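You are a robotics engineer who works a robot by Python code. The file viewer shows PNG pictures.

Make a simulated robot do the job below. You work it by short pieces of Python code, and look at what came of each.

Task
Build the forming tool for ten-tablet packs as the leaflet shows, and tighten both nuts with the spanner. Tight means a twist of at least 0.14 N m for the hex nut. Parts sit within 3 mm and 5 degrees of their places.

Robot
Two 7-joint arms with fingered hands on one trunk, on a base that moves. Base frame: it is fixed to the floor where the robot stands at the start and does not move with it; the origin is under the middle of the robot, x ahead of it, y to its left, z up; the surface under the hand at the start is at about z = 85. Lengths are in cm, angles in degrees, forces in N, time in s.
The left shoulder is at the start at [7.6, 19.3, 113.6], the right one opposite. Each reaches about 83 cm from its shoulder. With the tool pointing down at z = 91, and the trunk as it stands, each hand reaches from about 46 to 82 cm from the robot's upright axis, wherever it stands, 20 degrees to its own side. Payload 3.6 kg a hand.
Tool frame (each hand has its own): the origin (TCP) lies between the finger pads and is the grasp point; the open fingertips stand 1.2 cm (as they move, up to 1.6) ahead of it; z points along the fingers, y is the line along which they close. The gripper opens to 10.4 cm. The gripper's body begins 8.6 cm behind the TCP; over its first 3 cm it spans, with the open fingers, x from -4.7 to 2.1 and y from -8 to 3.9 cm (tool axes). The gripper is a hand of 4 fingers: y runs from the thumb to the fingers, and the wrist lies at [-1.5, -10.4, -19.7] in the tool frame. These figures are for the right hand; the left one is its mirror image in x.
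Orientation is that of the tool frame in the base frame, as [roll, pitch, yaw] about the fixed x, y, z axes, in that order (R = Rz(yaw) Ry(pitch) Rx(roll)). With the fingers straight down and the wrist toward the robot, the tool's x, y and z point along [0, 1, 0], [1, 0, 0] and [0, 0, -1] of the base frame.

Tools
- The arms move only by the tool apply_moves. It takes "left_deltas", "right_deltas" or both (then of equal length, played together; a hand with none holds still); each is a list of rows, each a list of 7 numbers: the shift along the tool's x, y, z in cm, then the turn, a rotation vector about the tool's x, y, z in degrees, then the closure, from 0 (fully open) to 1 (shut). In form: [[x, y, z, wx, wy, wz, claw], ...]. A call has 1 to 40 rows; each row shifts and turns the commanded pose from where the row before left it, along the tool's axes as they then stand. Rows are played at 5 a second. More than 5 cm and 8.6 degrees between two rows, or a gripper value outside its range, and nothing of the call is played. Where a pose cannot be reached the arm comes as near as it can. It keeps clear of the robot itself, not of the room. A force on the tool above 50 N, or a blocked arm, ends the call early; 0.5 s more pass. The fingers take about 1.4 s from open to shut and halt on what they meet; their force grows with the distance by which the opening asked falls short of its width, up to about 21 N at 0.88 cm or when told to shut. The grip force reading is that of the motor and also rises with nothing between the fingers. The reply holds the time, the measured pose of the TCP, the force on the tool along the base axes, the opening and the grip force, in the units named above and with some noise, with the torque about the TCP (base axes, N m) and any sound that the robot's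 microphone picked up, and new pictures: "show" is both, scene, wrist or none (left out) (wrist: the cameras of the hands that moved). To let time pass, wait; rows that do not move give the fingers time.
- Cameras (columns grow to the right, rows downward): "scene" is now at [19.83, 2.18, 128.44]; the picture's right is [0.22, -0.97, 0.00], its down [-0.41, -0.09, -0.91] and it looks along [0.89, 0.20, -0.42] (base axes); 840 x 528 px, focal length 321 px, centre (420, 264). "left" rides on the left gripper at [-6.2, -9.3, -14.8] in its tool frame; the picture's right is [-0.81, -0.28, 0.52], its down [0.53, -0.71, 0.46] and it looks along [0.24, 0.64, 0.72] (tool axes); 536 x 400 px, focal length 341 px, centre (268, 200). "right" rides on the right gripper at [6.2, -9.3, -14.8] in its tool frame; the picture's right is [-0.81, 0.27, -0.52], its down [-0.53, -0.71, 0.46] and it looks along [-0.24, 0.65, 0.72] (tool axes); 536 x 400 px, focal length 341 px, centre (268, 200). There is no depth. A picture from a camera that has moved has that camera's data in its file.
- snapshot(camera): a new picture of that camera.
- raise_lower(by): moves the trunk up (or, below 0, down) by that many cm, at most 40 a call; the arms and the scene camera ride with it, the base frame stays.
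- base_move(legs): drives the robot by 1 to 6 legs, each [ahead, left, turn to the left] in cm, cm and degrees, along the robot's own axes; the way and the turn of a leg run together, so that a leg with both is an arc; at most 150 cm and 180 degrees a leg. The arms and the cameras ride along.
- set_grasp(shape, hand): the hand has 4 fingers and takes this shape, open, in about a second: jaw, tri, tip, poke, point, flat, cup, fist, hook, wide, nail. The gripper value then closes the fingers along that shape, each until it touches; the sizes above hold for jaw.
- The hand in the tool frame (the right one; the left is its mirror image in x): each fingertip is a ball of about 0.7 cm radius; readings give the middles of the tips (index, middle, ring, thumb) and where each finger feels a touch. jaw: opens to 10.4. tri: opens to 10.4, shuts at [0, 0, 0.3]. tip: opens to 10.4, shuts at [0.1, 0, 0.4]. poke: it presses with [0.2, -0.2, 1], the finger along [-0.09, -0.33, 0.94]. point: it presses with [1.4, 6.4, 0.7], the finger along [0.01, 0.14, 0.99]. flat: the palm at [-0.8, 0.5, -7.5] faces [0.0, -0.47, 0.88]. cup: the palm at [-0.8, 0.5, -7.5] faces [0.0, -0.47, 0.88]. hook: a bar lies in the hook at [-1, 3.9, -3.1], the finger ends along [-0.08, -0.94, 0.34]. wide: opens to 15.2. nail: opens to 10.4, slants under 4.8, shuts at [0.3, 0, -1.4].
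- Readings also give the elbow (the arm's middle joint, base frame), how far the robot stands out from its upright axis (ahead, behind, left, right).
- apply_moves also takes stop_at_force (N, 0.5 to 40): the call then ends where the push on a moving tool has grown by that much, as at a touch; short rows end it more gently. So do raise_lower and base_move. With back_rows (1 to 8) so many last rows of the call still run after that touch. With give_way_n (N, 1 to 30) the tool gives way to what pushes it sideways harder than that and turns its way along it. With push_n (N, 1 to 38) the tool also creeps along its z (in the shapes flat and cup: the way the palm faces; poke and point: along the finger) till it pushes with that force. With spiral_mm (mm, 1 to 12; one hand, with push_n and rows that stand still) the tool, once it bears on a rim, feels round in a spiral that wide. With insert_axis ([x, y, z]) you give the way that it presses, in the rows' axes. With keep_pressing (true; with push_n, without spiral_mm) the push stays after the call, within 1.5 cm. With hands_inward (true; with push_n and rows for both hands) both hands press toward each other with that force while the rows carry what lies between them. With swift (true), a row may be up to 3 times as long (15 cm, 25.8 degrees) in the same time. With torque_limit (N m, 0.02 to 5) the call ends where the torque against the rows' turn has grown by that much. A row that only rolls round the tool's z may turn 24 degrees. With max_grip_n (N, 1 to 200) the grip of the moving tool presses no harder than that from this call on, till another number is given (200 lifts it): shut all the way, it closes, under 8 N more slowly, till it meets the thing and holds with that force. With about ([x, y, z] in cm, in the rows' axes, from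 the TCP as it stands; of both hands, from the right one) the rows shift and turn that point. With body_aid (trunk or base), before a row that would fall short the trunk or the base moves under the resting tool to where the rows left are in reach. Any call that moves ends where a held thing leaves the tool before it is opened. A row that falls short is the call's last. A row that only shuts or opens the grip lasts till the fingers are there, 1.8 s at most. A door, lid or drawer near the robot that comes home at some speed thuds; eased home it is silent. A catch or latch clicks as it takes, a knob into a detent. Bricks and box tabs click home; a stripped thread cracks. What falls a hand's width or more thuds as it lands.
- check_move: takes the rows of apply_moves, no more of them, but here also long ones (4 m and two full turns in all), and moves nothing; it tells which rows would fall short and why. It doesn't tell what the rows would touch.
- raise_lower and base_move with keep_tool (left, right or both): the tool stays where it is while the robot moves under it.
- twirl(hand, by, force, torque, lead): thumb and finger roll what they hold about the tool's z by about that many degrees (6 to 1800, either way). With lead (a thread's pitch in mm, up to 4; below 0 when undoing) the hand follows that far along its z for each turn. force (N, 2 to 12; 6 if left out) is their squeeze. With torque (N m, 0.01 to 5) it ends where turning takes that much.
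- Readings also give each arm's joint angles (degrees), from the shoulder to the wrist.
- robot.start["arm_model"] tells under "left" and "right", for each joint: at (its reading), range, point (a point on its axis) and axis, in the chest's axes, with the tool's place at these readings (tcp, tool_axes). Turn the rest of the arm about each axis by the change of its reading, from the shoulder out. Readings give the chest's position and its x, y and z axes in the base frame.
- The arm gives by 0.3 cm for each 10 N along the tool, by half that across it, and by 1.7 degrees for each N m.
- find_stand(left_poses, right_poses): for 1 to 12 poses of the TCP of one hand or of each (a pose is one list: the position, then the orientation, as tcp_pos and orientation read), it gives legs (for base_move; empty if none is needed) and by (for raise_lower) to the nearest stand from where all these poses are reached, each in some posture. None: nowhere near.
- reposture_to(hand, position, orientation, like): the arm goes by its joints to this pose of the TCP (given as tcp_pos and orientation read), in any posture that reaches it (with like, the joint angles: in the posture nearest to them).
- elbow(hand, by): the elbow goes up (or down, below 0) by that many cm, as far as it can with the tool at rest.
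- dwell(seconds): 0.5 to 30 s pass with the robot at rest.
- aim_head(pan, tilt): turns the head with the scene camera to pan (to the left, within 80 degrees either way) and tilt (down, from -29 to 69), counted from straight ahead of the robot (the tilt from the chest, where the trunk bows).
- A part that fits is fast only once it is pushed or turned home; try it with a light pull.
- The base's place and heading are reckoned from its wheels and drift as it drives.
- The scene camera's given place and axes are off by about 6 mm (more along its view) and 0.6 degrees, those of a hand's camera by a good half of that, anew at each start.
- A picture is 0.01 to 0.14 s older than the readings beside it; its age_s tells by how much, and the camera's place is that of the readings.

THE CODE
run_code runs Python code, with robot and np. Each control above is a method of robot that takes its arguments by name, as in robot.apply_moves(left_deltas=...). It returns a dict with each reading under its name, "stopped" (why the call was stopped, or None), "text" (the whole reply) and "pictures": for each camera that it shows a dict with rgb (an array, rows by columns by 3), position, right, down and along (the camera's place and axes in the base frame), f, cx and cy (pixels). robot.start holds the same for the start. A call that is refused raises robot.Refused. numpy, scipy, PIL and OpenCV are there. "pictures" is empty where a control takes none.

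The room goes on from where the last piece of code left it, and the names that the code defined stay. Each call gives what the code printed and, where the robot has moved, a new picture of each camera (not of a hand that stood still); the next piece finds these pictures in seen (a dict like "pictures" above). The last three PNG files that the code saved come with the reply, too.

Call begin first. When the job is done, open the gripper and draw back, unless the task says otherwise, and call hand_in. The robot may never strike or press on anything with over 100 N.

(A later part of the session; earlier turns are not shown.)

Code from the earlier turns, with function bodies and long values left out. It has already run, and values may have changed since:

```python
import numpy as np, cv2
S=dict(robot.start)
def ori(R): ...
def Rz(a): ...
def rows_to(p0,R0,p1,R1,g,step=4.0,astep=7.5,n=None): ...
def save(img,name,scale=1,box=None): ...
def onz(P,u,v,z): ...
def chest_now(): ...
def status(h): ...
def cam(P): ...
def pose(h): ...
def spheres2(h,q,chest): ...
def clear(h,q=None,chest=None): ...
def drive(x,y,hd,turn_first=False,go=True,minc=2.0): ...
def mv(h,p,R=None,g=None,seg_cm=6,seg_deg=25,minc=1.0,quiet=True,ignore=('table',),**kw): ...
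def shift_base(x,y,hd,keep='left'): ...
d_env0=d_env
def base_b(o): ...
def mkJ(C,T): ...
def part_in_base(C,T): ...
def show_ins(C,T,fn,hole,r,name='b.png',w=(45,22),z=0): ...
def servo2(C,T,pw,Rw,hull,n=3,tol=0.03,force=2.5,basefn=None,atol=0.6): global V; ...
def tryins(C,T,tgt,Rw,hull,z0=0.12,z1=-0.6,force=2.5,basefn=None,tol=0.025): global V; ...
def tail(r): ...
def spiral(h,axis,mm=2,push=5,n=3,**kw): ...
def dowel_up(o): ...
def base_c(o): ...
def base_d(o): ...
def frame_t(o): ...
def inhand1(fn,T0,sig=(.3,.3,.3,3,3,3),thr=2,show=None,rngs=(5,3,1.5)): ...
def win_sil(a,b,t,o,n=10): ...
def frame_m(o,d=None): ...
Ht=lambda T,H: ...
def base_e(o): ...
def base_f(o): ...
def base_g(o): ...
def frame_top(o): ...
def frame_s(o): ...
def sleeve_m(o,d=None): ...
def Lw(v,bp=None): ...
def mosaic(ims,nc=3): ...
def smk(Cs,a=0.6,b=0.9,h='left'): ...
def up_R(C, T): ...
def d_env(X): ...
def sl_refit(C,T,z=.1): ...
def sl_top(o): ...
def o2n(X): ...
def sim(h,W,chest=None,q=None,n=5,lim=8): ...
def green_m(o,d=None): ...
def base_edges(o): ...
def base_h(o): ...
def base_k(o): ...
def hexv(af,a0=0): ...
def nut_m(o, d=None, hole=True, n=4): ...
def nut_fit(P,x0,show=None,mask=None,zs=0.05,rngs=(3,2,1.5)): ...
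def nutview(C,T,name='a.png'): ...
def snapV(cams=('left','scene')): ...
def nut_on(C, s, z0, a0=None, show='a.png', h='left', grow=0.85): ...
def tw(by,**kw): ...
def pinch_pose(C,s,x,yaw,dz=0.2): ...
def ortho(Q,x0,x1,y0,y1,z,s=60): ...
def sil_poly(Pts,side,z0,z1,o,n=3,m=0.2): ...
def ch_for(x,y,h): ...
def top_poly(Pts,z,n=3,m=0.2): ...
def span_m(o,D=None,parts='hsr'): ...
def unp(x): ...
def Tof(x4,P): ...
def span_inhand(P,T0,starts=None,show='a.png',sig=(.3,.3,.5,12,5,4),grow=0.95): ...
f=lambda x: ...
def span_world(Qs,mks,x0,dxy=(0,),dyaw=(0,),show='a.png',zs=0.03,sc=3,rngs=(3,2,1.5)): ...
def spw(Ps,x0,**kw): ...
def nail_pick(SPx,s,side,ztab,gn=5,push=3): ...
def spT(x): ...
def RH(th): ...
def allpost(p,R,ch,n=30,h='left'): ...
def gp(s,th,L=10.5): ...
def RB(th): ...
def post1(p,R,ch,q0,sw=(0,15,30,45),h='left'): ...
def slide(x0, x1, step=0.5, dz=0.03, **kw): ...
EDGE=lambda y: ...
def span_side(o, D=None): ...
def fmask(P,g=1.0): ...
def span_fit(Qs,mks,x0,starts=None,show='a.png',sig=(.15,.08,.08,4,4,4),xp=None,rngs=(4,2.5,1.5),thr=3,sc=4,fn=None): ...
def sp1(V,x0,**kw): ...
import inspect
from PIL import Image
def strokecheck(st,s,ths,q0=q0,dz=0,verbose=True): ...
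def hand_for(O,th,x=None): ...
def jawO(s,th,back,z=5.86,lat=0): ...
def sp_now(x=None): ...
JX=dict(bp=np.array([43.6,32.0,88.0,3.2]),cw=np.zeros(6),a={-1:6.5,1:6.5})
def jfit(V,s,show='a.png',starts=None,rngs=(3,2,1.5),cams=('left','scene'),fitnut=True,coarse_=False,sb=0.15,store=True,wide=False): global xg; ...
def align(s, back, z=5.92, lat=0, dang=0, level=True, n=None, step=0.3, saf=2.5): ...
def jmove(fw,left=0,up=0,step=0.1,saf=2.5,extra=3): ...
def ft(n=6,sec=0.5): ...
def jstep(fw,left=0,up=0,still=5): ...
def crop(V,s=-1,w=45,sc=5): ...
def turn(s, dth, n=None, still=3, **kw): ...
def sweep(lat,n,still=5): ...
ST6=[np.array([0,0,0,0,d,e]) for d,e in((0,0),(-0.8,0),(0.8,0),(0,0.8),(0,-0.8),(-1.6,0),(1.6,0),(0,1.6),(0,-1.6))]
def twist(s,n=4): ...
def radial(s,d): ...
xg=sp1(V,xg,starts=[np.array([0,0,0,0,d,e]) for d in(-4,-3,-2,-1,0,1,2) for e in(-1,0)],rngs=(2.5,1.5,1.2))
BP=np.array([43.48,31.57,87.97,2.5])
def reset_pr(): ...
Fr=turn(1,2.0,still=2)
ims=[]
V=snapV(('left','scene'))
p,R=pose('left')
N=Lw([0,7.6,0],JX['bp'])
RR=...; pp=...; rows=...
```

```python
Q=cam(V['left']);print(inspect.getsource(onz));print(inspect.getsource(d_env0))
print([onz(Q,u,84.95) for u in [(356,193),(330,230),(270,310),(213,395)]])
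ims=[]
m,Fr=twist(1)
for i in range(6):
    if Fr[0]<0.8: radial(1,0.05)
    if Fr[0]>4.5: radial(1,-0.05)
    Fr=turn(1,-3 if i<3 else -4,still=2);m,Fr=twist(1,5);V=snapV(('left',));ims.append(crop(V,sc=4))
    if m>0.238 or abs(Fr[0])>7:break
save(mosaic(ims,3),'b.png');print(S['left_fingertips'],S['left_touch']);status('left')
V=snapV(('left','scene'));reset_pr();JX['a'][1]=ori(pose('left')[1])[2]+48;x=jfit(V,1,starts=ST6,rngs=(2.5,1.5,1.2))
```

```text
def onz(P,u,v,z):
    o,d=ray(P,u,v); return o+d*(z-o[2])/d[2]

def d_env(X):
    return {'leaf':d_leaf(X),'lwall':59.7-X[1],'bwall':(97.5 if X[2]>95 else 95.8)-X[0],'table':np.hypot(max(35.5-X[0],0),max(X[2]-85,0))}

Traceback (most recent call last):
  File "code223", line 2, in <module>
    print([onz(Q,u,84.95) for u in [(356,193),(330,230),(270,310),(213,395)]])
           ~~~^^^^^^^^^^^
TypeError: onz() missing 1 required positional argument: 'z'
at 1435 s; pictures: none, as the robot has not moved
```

```python
print([onz(Q,*u,84.95) for u in [(356,193),(330,230),(270,310),(213,395)]])
ims=[]
m,Fr=twist(1)
for i in range(6):
    if Fr[0]<0.8: radial(1,0.05)
    if Fr[0]>4.5: radial(1,-0.05)
    Fr=turn(1,-3 if i<3 else -4,still=2);m,Fr=twist(1,5);V=snapV(('left',));ims.append(crop(V,sc=4))
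    if m>0.238 or abs(Fr[0])>7:break
save(mosaic(ims,3),'b.png');print(S['left_fingertips'],S['left_touch']);status('left')
V=snapV(('left','scene'));reset_pr();JX['a'][1]=ori(pose('left')[1])[2]+48;x=jfit(V,1,starts=ST6,rngs=(2.5,1.5,1.2))
```

```text
[array([34.5 , 56.28, 84.95]), array([39.52, 56.56, 84.95]), array([55.71, 56.91, 84.95]), array([91.89, 59.24, 84.95])]
   yaw -36.2  F(rad,tan,z) [1.46 0.06 0.03] Tz 0.003 TWIST 0.010 +- 0.017
hand yaw -39.1 r 11.66 F(rad,tan,z) [ 1.85  0.04 -0.03] T [-0.02, 0.05, -0.02] twist 0.004  
   yaw -39.1  F(rad,tan,z) [2.09 0.03 0.07] Tz 0.012 TWIST 0.015 +- 0.015
hand yaw -42.0 r 11.66 F(rad,tan,z) [ 3.43  1.27 -0.36] T [-0.01, 0.03, 0.01] twist 0.148  
   yaw -42.1  F(rad,tan,z) [ 3.2   0.92 -0.01] Tz 0.016 TWIST 0.124 +- 0.015
hand yaw -45.0 r 11.67 F(rad,tan,z) [3.12 0.95 0.35] T [0.01, 0.02, 0.02] twist 0.111  
   yaw -45.0  F(rad,tan,z) [ 3.32  1.12 -0.01] Tz 0.010 TWIST 0.141 +- 0.015
hand yaw -48.9 r 11.66 F(rad,tan,z) [ 1.94  1.7  -0.16] T [0.0, 0.02, 0.0] twist 0.198  
   yaw -48.9  F(rad,tan,z) [1.12 1.33 0.07] Tz 0.002 TWIST 0.158 +- 0.015
hand yaw -53.2 r 11.67 F(rad,tan,z) [ 2.4   1.37 -0.2 ] T [0.04, 0.03, 0.0] twist 0.160  
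   yaw -53.2  F(rad,tan,z) [ 2.33  1.37 -0.01] Tz 0.006 TWIST 0.166 +- 0.015
hand yaw -56.8 r 11.64 F(rad,tan,z) [ 1.49  1.4  -0.18] T [0.02, 0.01, 0.04] twist 0.163  
   yaw -56.7  F(rad,tan,z) [0.24 1.08 0.09] Tz 0.004 TWIST 0.131 +- 0.015
[[-0.83, 0.5, 0.26], [0.87, 0.57, 0.45], [2.45, -0.41, -6.62], [0.05, -0.79, 0.29]] [[-0.87, 0.08, 0.33], [1.04, 0.18, 0.38], None, [0.07, -0.3, 0.37]]
  q [-4.8, 119.7, 5.6, 106.2, 29.5, -33.5, -71.0] elbow [-3.1, 38.97, 121.68] {'leaf': (26.4, 'hand3'), 'lwall': (10.4, 'tip'), 'bwall': (57.7, 'tip'), 'table': (4.1, 'hand3')}
score 258 bp [43.4  31.66 87.99  2.5 ] cw [-0.17  0.11  0.09 -0.07 -0.07 -0.29] 
 xg [ 0.04 -0.01  0.46  0.41  2.92  0.98] nut a -8.8 (sd 3.6) 
 spanner rpy [ -0.39  -0.31 -55.75] theta 124.2 | nut ahead 0.18 left 0.03, jaw top z 5.72, nut-jaw angle 3.7
at 1460 s; pictures: scene, left, b.png, a.png
```

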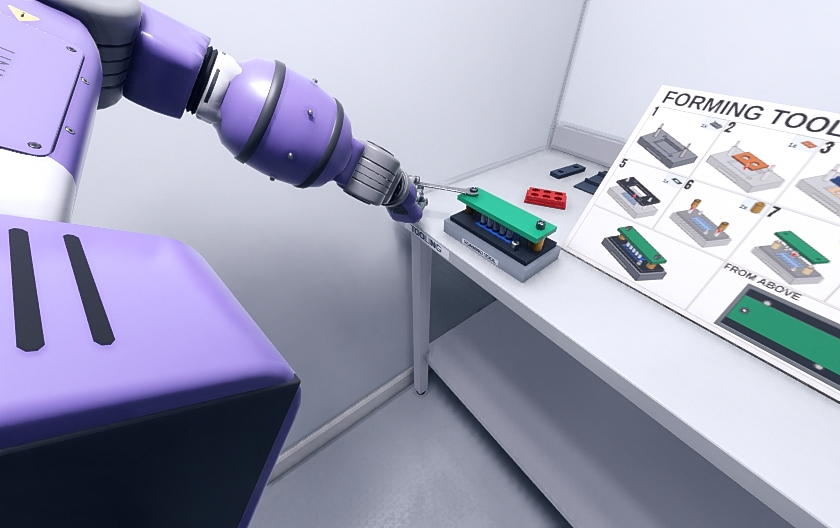

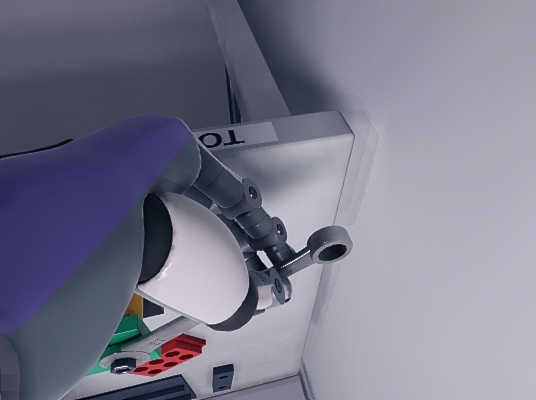

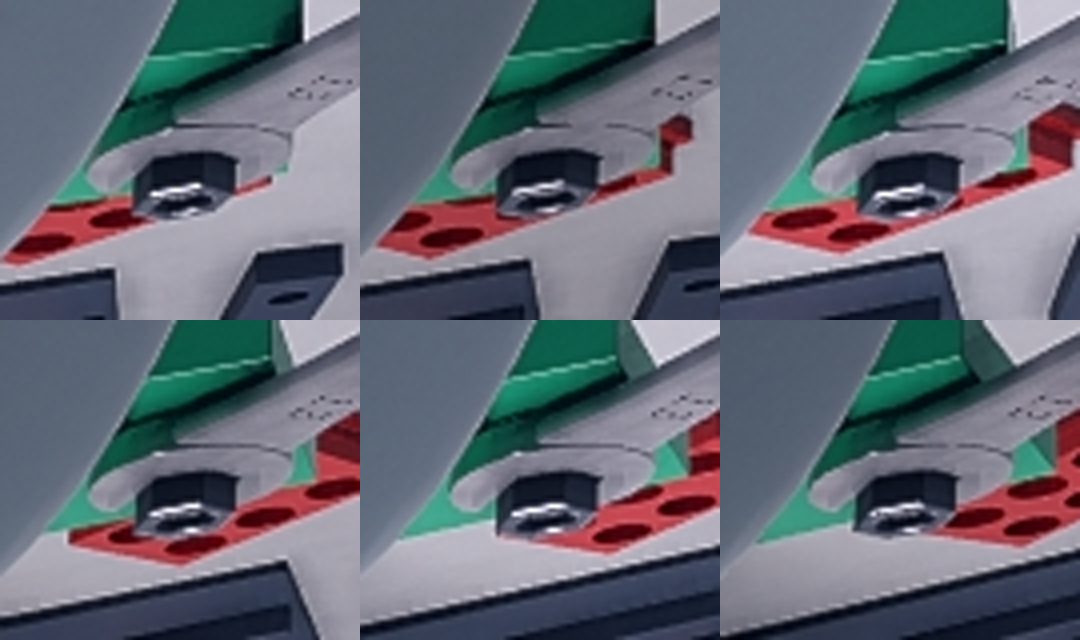

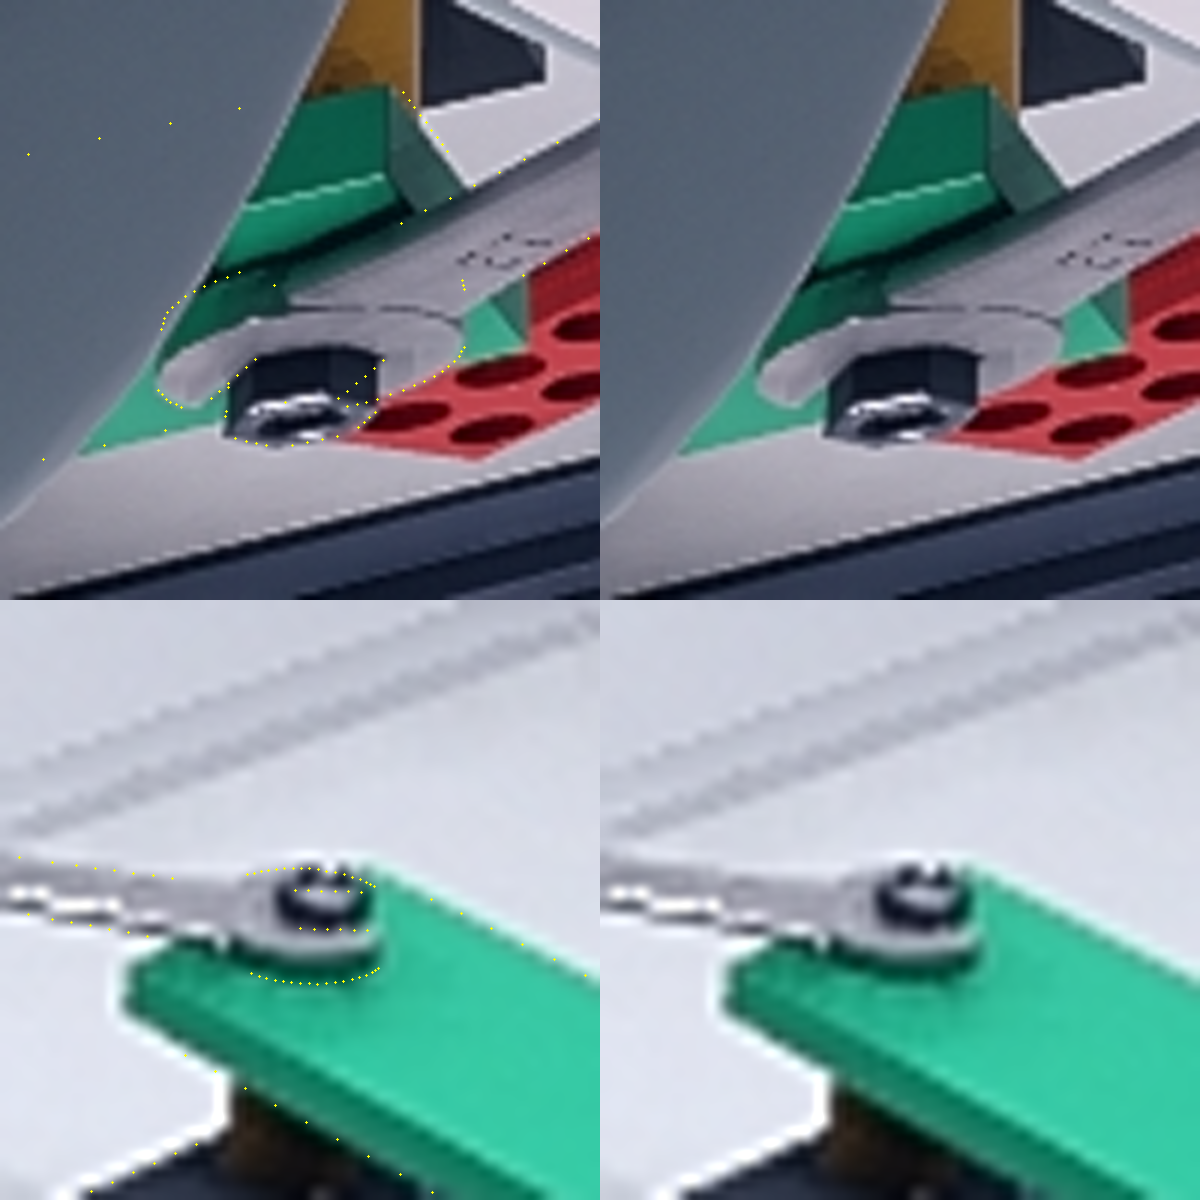

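```python
ims=[]
for i in range(6):
    if Fr[0]<0.8: radial(1,0.05)
    if Fr[0]>4.5: radial(1,-0.05)
    Fr=turn(1,-3,still=2,stop_at_force=6);m,Fr=twist(1,6);V=snapV(('left',));ims.append(crop(V,sc=4));print('   ',clear('left')['lwall'])
    if m>0.238 or abs(Fr[0])>7 or clear('left')['lwall'][0]<5.2:break
m,Fr=twist(1,8)
save(mosaic(ims,3),'b.png');print(S['left_fingertips'],S['left_touch']);status('left')
V=snapV(('left','scene'));reset_pr();JX['a'][1]=ori(pose('left')[1])[2]+48;x=jfit(V,1,starts=ST6,rngs=(2.5,1.5,1.2))
```

```text
hand yaw -60.3 r 11.68 F(rad,tan,z) [2.46 1.59 0.31] T [0.01, 0.01, 0.02] twist 0.185  
   yaw -60.2  F(rad,tan,z) [1.86 1.73 0.08] Tz 0.010 TWIST 0.212 +- 0.014
    (9.8, 'hand4')
hand yaw -63.2 r 11.72 F(rad,tan,z) [2.61 1.78 0.14] T [0.01, 0.06, -0.02] twist 0.209  
   yaw -63.2  F(rad,tan,z) [ 2.01  1.68 -0.26] Tz 0.003 TWIST 0.200 +- 0.014
    (8.6, 'hand4')
hand yaw -66.1 r 11.70 F(rad,tan,z) [2.25 1.42 0.15] T [0.07, 0.05, 0.0] twist 0.166  
   yaw -66.0  F(rad,tan,z) [2.7  1.42 0.18] Tz 0.013 TWIST 0.180 +- 0.014
    (7.5, 'hand4')
hand yaw -68.9 r 11.69 F(rad,tan,z) [2.2  1.38 0.13] T [0.02, 0.03, 0.03] twist 0.161  
   yaw -68.9  F(rad,tan,z) [2.65 1.95 0.12] Tz 0.007 TWIST 0.235 +- 0.014
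    (6.4, 'hand4')
hand yaw -72.0 r 11.66 F(rad,tan,z) [ 2.17  1.95 -0.24] T [0.04, 0.02, 0.02] twist 0.228  
   yaw -72.0  F(rad,tan,z) [2.37 1.93 0.1 ] Tz 0.015 TWIST 0.241 +- 0.014
    (5.2, 'hand4')
   yaw -72.0  F(rad,tan,z) [2.32 1.77 0.08] Tz 0.004 TWIST 0.211 +- 0.012
[[-0.83, 0.5, 0.26], [0.87, 0.57, 0.45], [2.45, -0.41, -6.62], [0.01, -0.8, 0.19]] [[-0.94, 0.13, 0.36], [1.01, 0.25, 0.43], None, [0.02, -0.31, 0.29]]
  q [-6.4, 119.0, 3.1, 94.4, 25.3, -10.0, -78.2] elbow [-2.8, 39.28, 120.89] {'leaf': (27.4, 'hand3'), 'lwall': (5.2, 'hand4'), 'bwall': (55.2, 'tip'), 'table': (3.2, 'hand3')}
score 273 bp [43.42 31.66 88.    2.51] cw [-0.12  0.12  0.09 -0.08 -0.12 -0.21] 
 xg [ 0.01 -0.02  0.43 -0.04  2.86  1.32] nut a -24.1 (sd 3.4) 
 spanner rpy [ -0.53  -0.69 -70.66] theta 109.3 | nut ahead 0.19 left 0.04, jaw top z 5.71, nut-jaw angle 3.3
at 1486 s; pictures: scene, left, b.png, a.png
```

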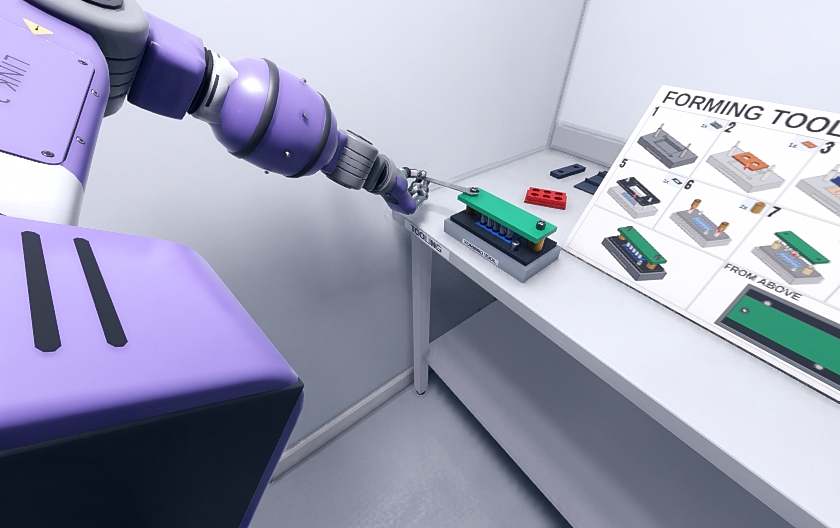

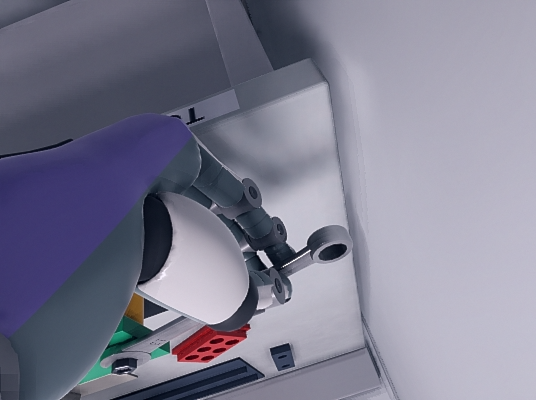

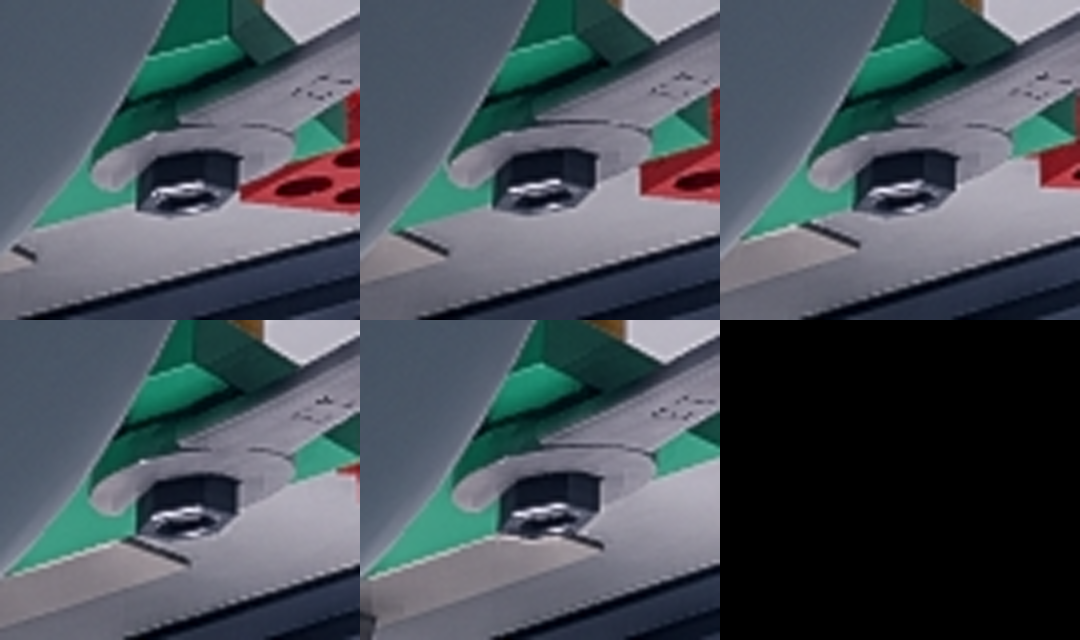

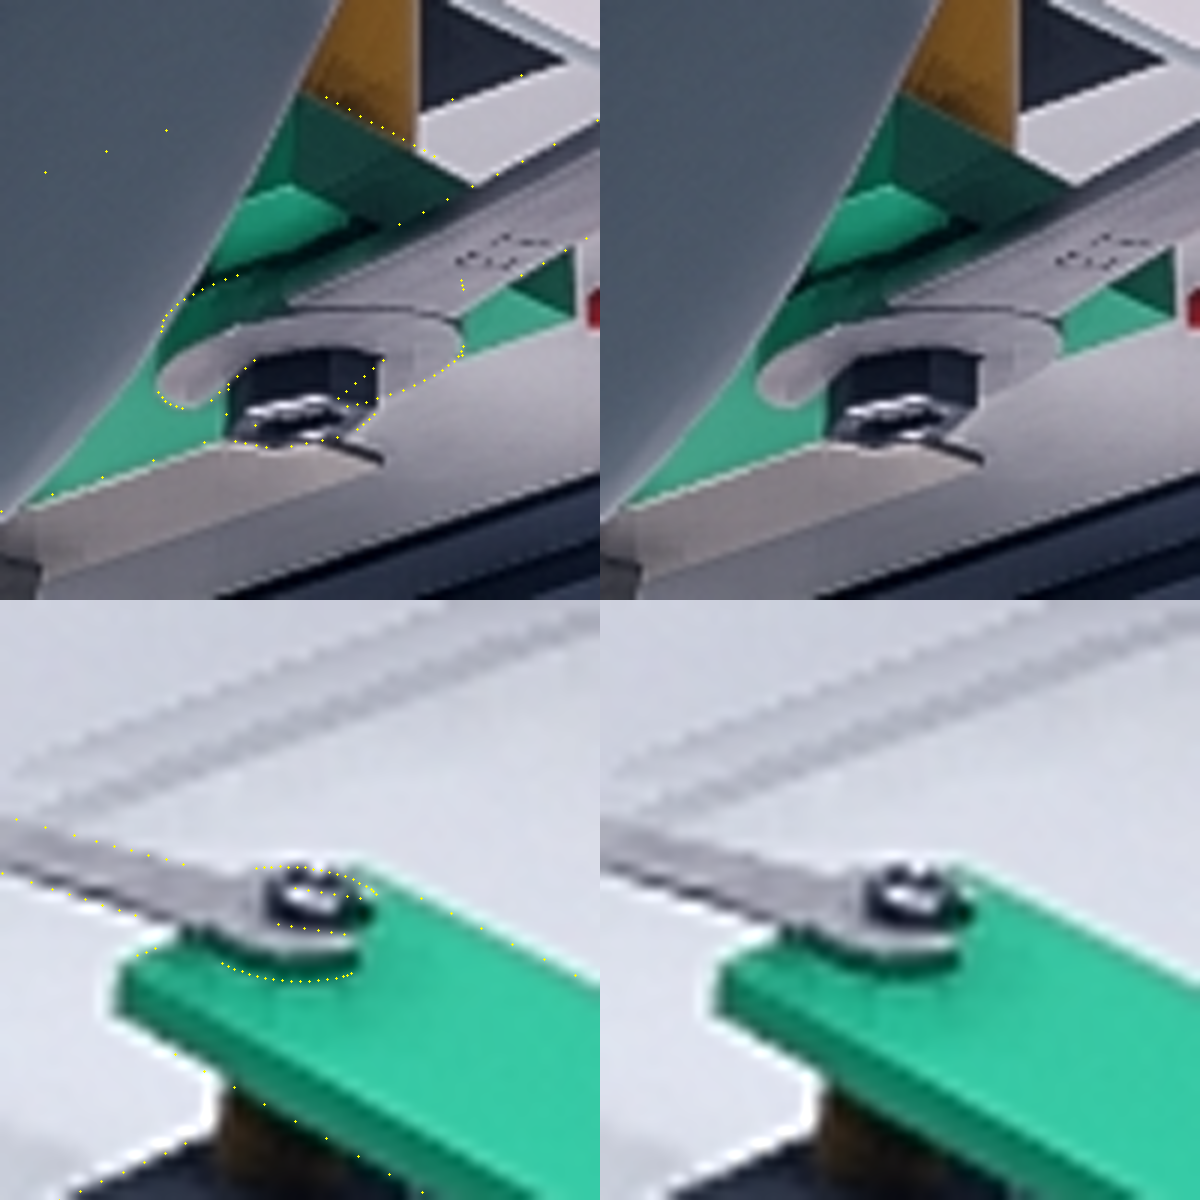

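```python
Q=cam(V['scene'])
Image.fromarray(V['scene']['rgb'][340:510,250:440]).resize((950,850),Image.LANCZOS).save('c.png')
print([onz(Q,*u,0) for u in [(275,486),(340,438),(405,390)]])
print([(np.round(X,1),r,n) for X,r,n in spheres2('left',S['left_joint angles'],chest_now()) if X[1]+r>50])
```

```text
[array([-16.84,  54.24,   0.  ]), array([ 6.68, 55.36,  0.  ]), array([35.91, 56.76,  0.  ])]
[(array([32.3, 46.6, 91.2]), np.float64(3.6), 'hand3'), (array([ 21.3,  52. , 103.2]), np.float64(3.0), 'hand4'), (array([32.8, 48.4, 97.3]), np.float64(2.3), 'hand5'), (array([38.5, 50.9, 92.7]), 0.8, 'tip'), (array([35.7, 49.9, 92.7]), 1.5, 'fing'), (array([39.2, 49.3, 92.8]), 0.8, 'tip'), (array([38.7, 50.1, 94.1]), 0.8, 'tip'), (array([35.9, 49.2, 94.2]), 1.5, 'fing')]
at 1486 s; pictures: c.png
```

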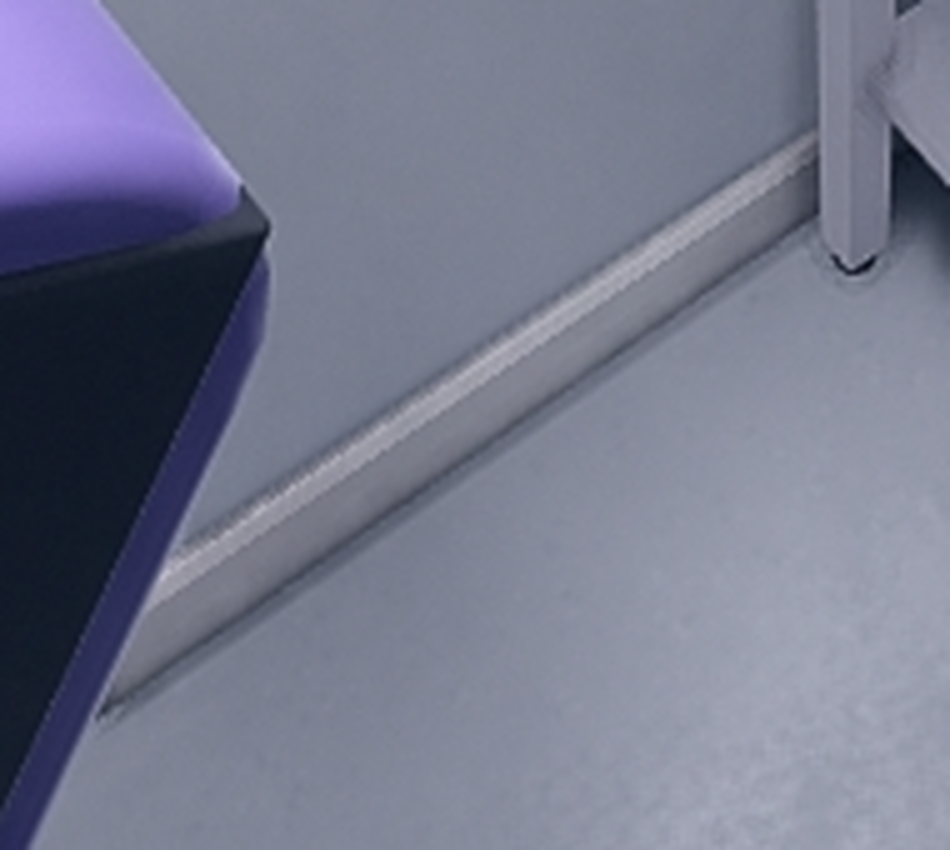

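```python
print([onz(Q,*u,0) for u in [(271,483),(413,383)]])
for i in range(2):
    Fr=turn(1,-2.2,still=2,stop_at_force=6);m,Fr=twist(1,8);print('   ',clear('left')['lwall'])
    if m>0.25:break
V=snapV(('left','scene'));reset_pr();JX['a'][1]=ori(pose('left')[1])[2]+48;x=jfit(V,1,starts=ST6,rngs=(2.5,1.5,1.2))
```

```text
[array([-17.64,  55.86,   0.  ]), array([40.29, 57.35,  0.  ])]
hand yaw -74.3 r 11.68 F(rad,tan,z) [2.25 2.12 0.55] T [0.01, 0.01, -0.02] twist 0.247  
   yaw -74.2  F(rad,tan,z) [1.48 1.73 0.08] Tz 0.011 TWIST 0.214 +- 0.012
    (4.3, 'hand4')
hand yaw -76.6 r 11.65 F(rad,tan,z) [ 1.85  2.04 -0.03] T [0.05, 0.03, -0.01] twist 0.238  
   yaw -76.6  F(rad,tan,z) [1.71 1.93 0.11] Tz 0.008 TWIST 0.233 +- 0.012
    (3.6, 'hand4')
score 277 bp [43.48 31.6  87.99  2.46] cw [-0.07  0.06  0.08 -0.09 -0.11 -0.27] 
 xg [ 0.01 -0.02  0.43 -0.13  3.04  1.41] nut a -28.4 (sd 3.6) 
 spanner rpy [ -0.72  -0.29 -75.19] theta 104.8 | nut ahead 0.21 left 0.07, jaw top z 5.73, nut-jaw angle 3.5
at 1496 s; pictures: scene, left, a.png
```

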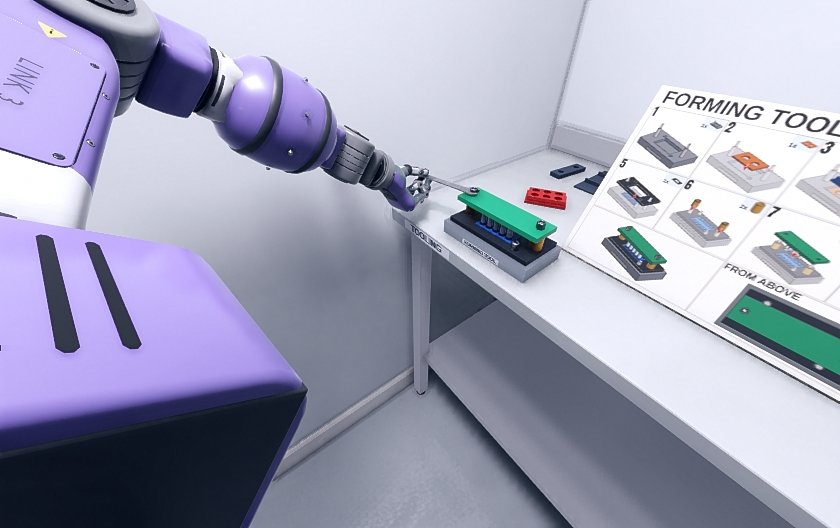

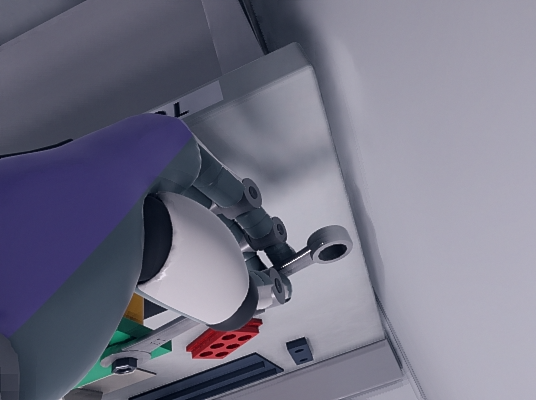

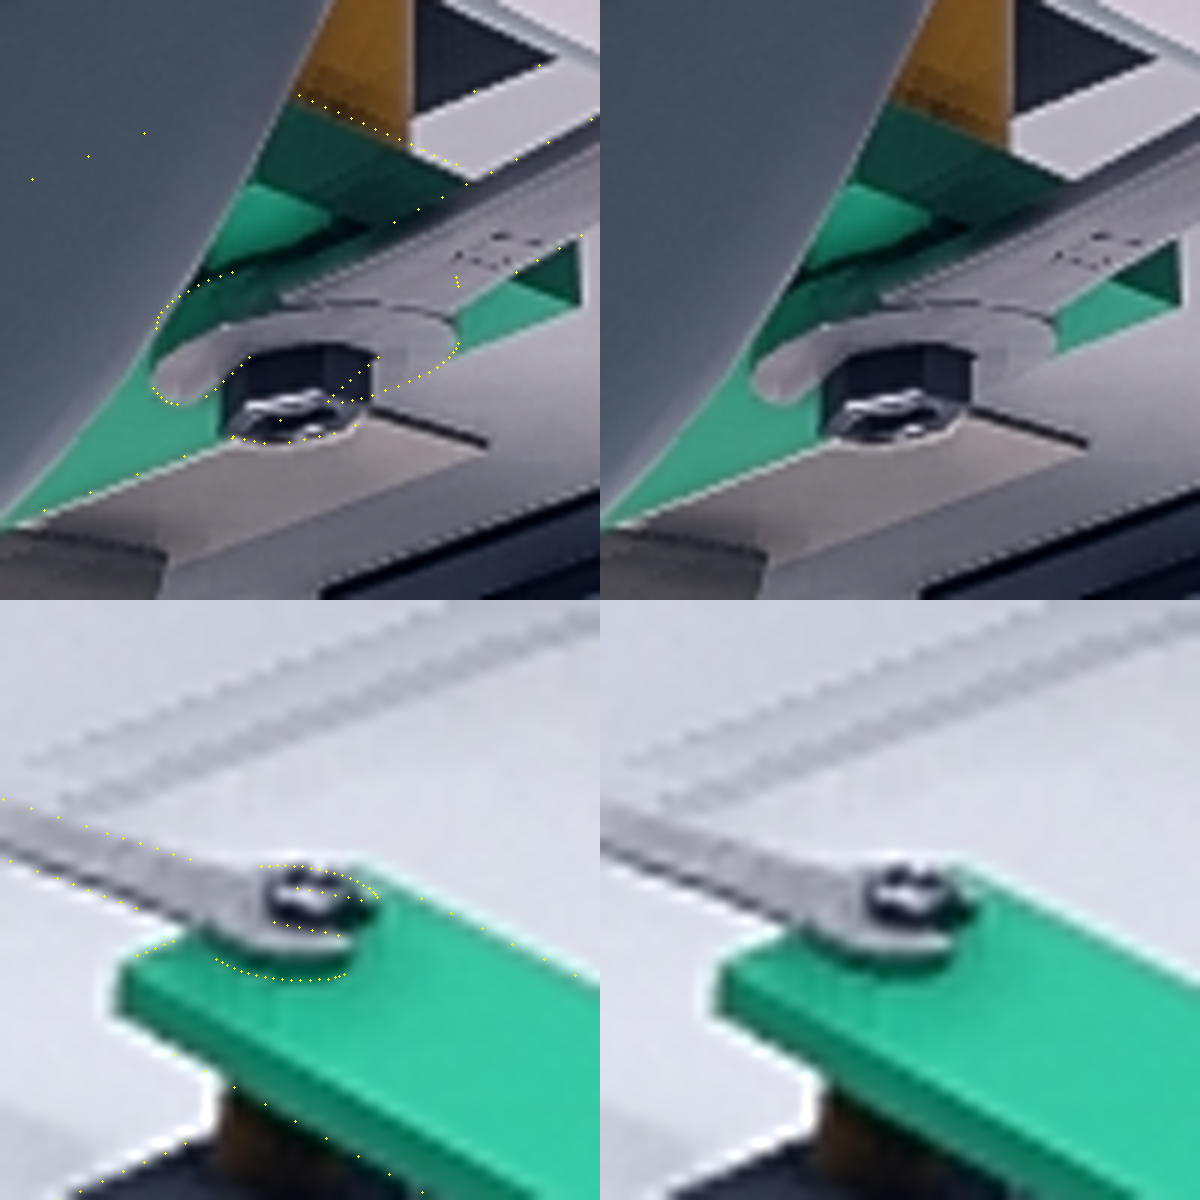

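```python
Fr=turn(1,1.6,still=2);m,Fr=twist(1,3)
Fr=turn(1,1.5,still=2);m,Fr=twist(1,3)
V=snapV(('left','scene'));reset_pr();x=jfit(V,1,starts=ST6,rngs=(2.5,1.5,1.2),show=None)
for i in range(3):
    Fj=jstep(-0.2,still=4)
r=jmove(-0.9,0,0.1,step=0.2,saf=4);print(clear('left')['lwall'])
r=jmove(0,0,1.8,step=0.2,saf=3)
V=snapV(('left','scene'));reset_pr();x=jfit(V,1,starts=ST6,rngs=(2.5,1.5,1.2))
```

```text
hand yaw -75.0 r 11.73 F(rad,tan,z) [1.8  1.   0.13] T [0.01, 0.03, 0.02] twist 0.117  
   yaw -75.1  F(rad,tan,z) [1.52 0.73 0.31] Tz -0.003 TWIST 0.081 +- 0.020
hand yaw -73.7 r 11.72 F(rad,tan,z) [ 2.3   0.03 -0.15] T [0.04, -0.01, 0.03] twist 0.004  
   yaw -73.7  F(rad,tan,z) [2.64 0.05 0.27] Tz 0.003 TWIST 0.010 +- 0.020
score 279 bp [43.43 31.59 88.01  2.49] cw [-0.1   0.05  0.08 -0.06 -0.1  -0.25] 
 xg [-0.   -0.02  0.44  0.38  2.96  0.72] nut a -28.7 (sd 3.5) 
 spanner rpy [ -0.25  -0.2  -72.99] theta 107.0 | nut ahead 0.20 left 0.03, jaw top z 5.72, nut-jaw angle 1.0
moved [-0.07 -0.05 -0.04] F jaw axes [ 0.04 -0.27  0.58] T [0.02, 0.03, 0.02]  
moved [-0.35  0.02  0.02] F jaw axes [ 0.47 -0.08  0.16] T [0.0, 0.02, -0.03]  
moved [-0.58 -0.06 -0.03] F jaw axes [ 0.67 -0.42  0.2 ] T [0.0, 0.04, 0.03]  
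left fk [38.16 51.33 93.44] [-90.56  -3.07 -73.71] F [0.1, -0.3, -0.3] T [0.05, 0.01, -0.01] open 0.0 gf 15.9 touch [[-0.91, 0.1, 0.28], [1.02, 0.18, 0.41], None, [0.0, -0.22, 0.31]] stopped None []
mean F [0.03, 0.21, -0.77] []
(3.4, 'hand4')
left fk [38.22 51.33 95.24] [-90.62  -3.23 -73.66] F [-0.4, 0.9, -1.0] T [0.05, 0.0, 0.0] open 0.0 gf 15.6 touch [[-0.84, 0.06, 0.28], [1.02, 0.21, 0.39], None, [-0.03, -0.28, 0.34]] stopped None []
mean F [0.13, -0.12, -0.57] []
score 288 bp [43.45 31.55 87.96  2.49] cw [-0.05  0.03  0.02 -0.06 -0.15 -0.29] 
 xg [ 0.02 -0.03  0.4   0.45  3.57  1.33] nut a -28.8 (sd 3.7) 
 spanner rpy [ -0.24   0.35 -72.37] theta 107.6 | nut ahead 1.62 left -0.07, jaw top z 7.51, nut-jaw angle 0.2
at 1509 s; pictures: scene, left, a.png
```

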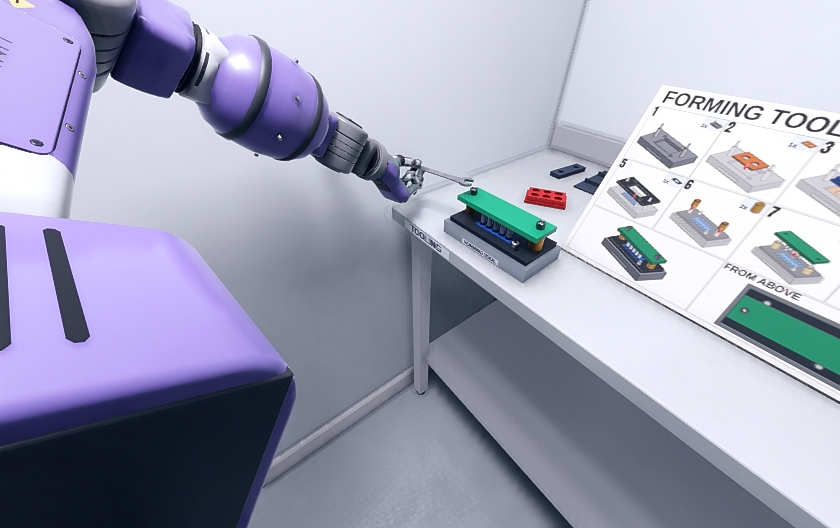

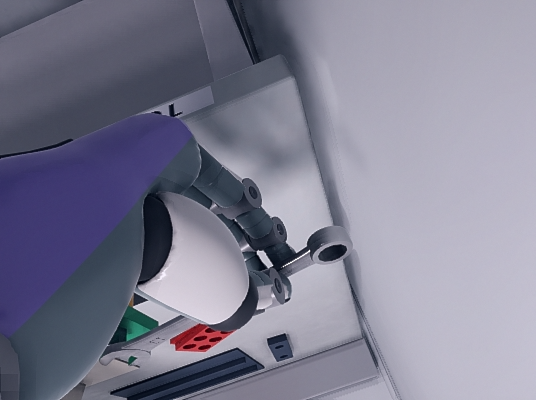

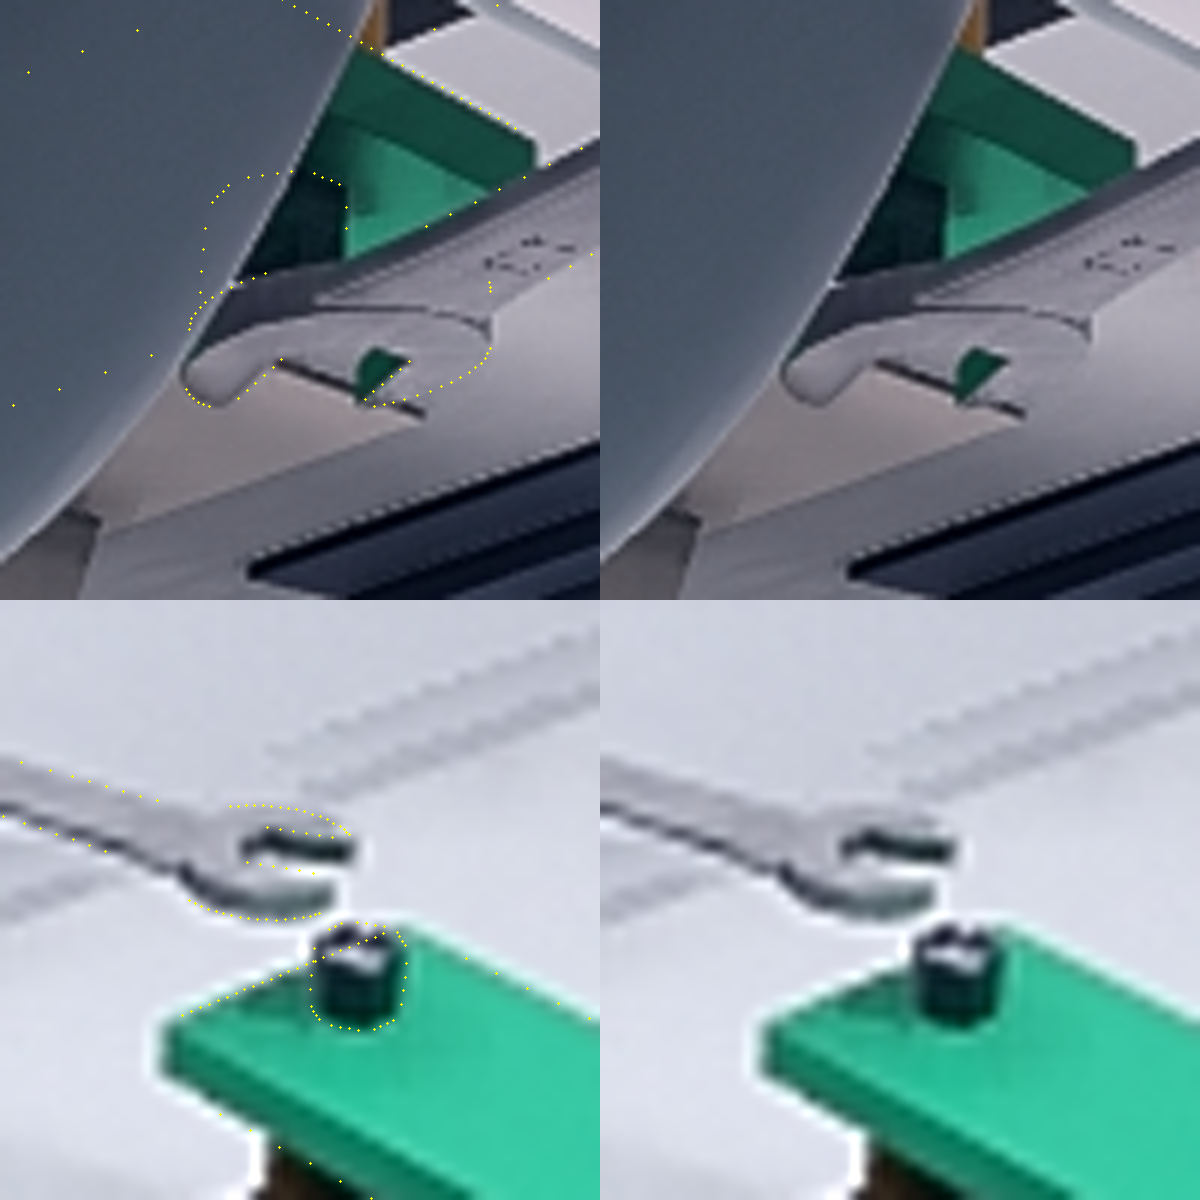

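```python
BPREF=np.array([42.95,31.95,88.05,3.2])
r=jmove(0,0,1.2,step=0.3,saf=None)
p,R=pose('left');R1=Rz(-23.5-ori(R)[2])@R
sim('left',[([30.5,42.5,96.4],R1)],n=8,lim=8)
r=mv('left',[30.5,42.5,96.4],R1,step=1.0,astep=3,stop_at_force=4,quiet=False);status('left')
ST7=[np.array([0,0,0,0,d,e]) for d in(-4,-3,-2,-1,0,1,2) for e in(-1,0)]
V=snapV(('left',));xg=sp1(V,xg,starts=ST7,rngs=(2.5,1.5,1.2),show=None)
if r is not None:
    r=shift_base(-15,-10,-9.7)
    r=drive(-15.1,-24,S['robot x, y, heading'][2]);status('left');print(pose('left')[0])
    V=snapV(('left','scene'));xg=sp1(V,xg,starts=ST7,rngs=(2.5,1.5,1.2))
```

```text
left fk [38.22 51.34 96.47] [-90.58  -3.16 -73.72] F [0.3, 0.1, -0.2] T [0.05, -0.03, -0.01] open 0.0 gf 16.1 touch [[-0.89, 0.13, 0.28], [0.94, 0.19, 0.31], None, [0.02, -0.23, 0.24]] stopped None []
mean F [-0.2, -0.44, -0.88] []
[30.5 42.5 96.4] [ -9. 140.  15. 116.  55. -68. -45.] err 0.0 jm 7 {'lwall': (6.4, 'hand4'), 'table': (6.5, 'hand3')}
left fk [30.7  42.43 96.34] [-90.85  -3.29 -23.73] F [0.5, 0.2, -0.8] T [-0.01, 0.04, 0.0] open 0.0 gf 15.9 touch [[-0.59, 0.05, 0.44], [0.96, 0.16, 0.43], None, [0.06, -0.22, 0.3]] stopped None []
  q [-12.0, 133.5, 21.2, 116.2, 53.1, -72.9, -49.0] elbow [3.31, 34.97, 124.74] {'leaf': (24.2, 'hand3'), 'lwall': (16.5, 'tip'), 'bwall': (62.8, 'hand3'), 'table': (7.5, 'hand3')}
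score 46 grip [ 0.08 -0.02  0.46] rpy [ 1.57  3.45 -1.16] sd [0.01 0.03 0.05 0.45 0.13 0.22] jaw in tool [11.58  0.4   0.43]
base [-15.53, -9.9, -9.1] None [29.92 42.85 96.32]
  q [33.9, 117.6, -28.7, 126.7, 45.6, -74.9, -51.1] elbow [2.32, 35.37, 123.89] {'leaf': (24.9, 'hand3'), 'lwall': (16.1, 'tip'), 'bwall': (63.5, 'hand3'), 'table': (7.9, 'hand3')}
drive clearance {('left', 'table'): (7.8, 'hand3')}
base [-14.64, -24.51, -8.8] None []
  q [33.9, 117.6, -28.6, 126.7, 45.6, -75.0, -51.1] elbow [2.6, 21.28, 123.74] {'leaf': (21.9, 'hand3'), 'lwall': (30.5, 'tip'), 'bwall': (63.3, 'hand3'), 'table': (7.8, 'hand3')}
[30.38 28.43 96.34]
score 47 grip [ 0.08 -0.02  0.48] rpy [ 1.7   3.61 -0.16] sd [0.01 0.03 0.05 0.45 0.12 0.21] jaw in tool [11.57  0.43  0.65]
at 1522 s; pictures: scene, right, left, a.png
```

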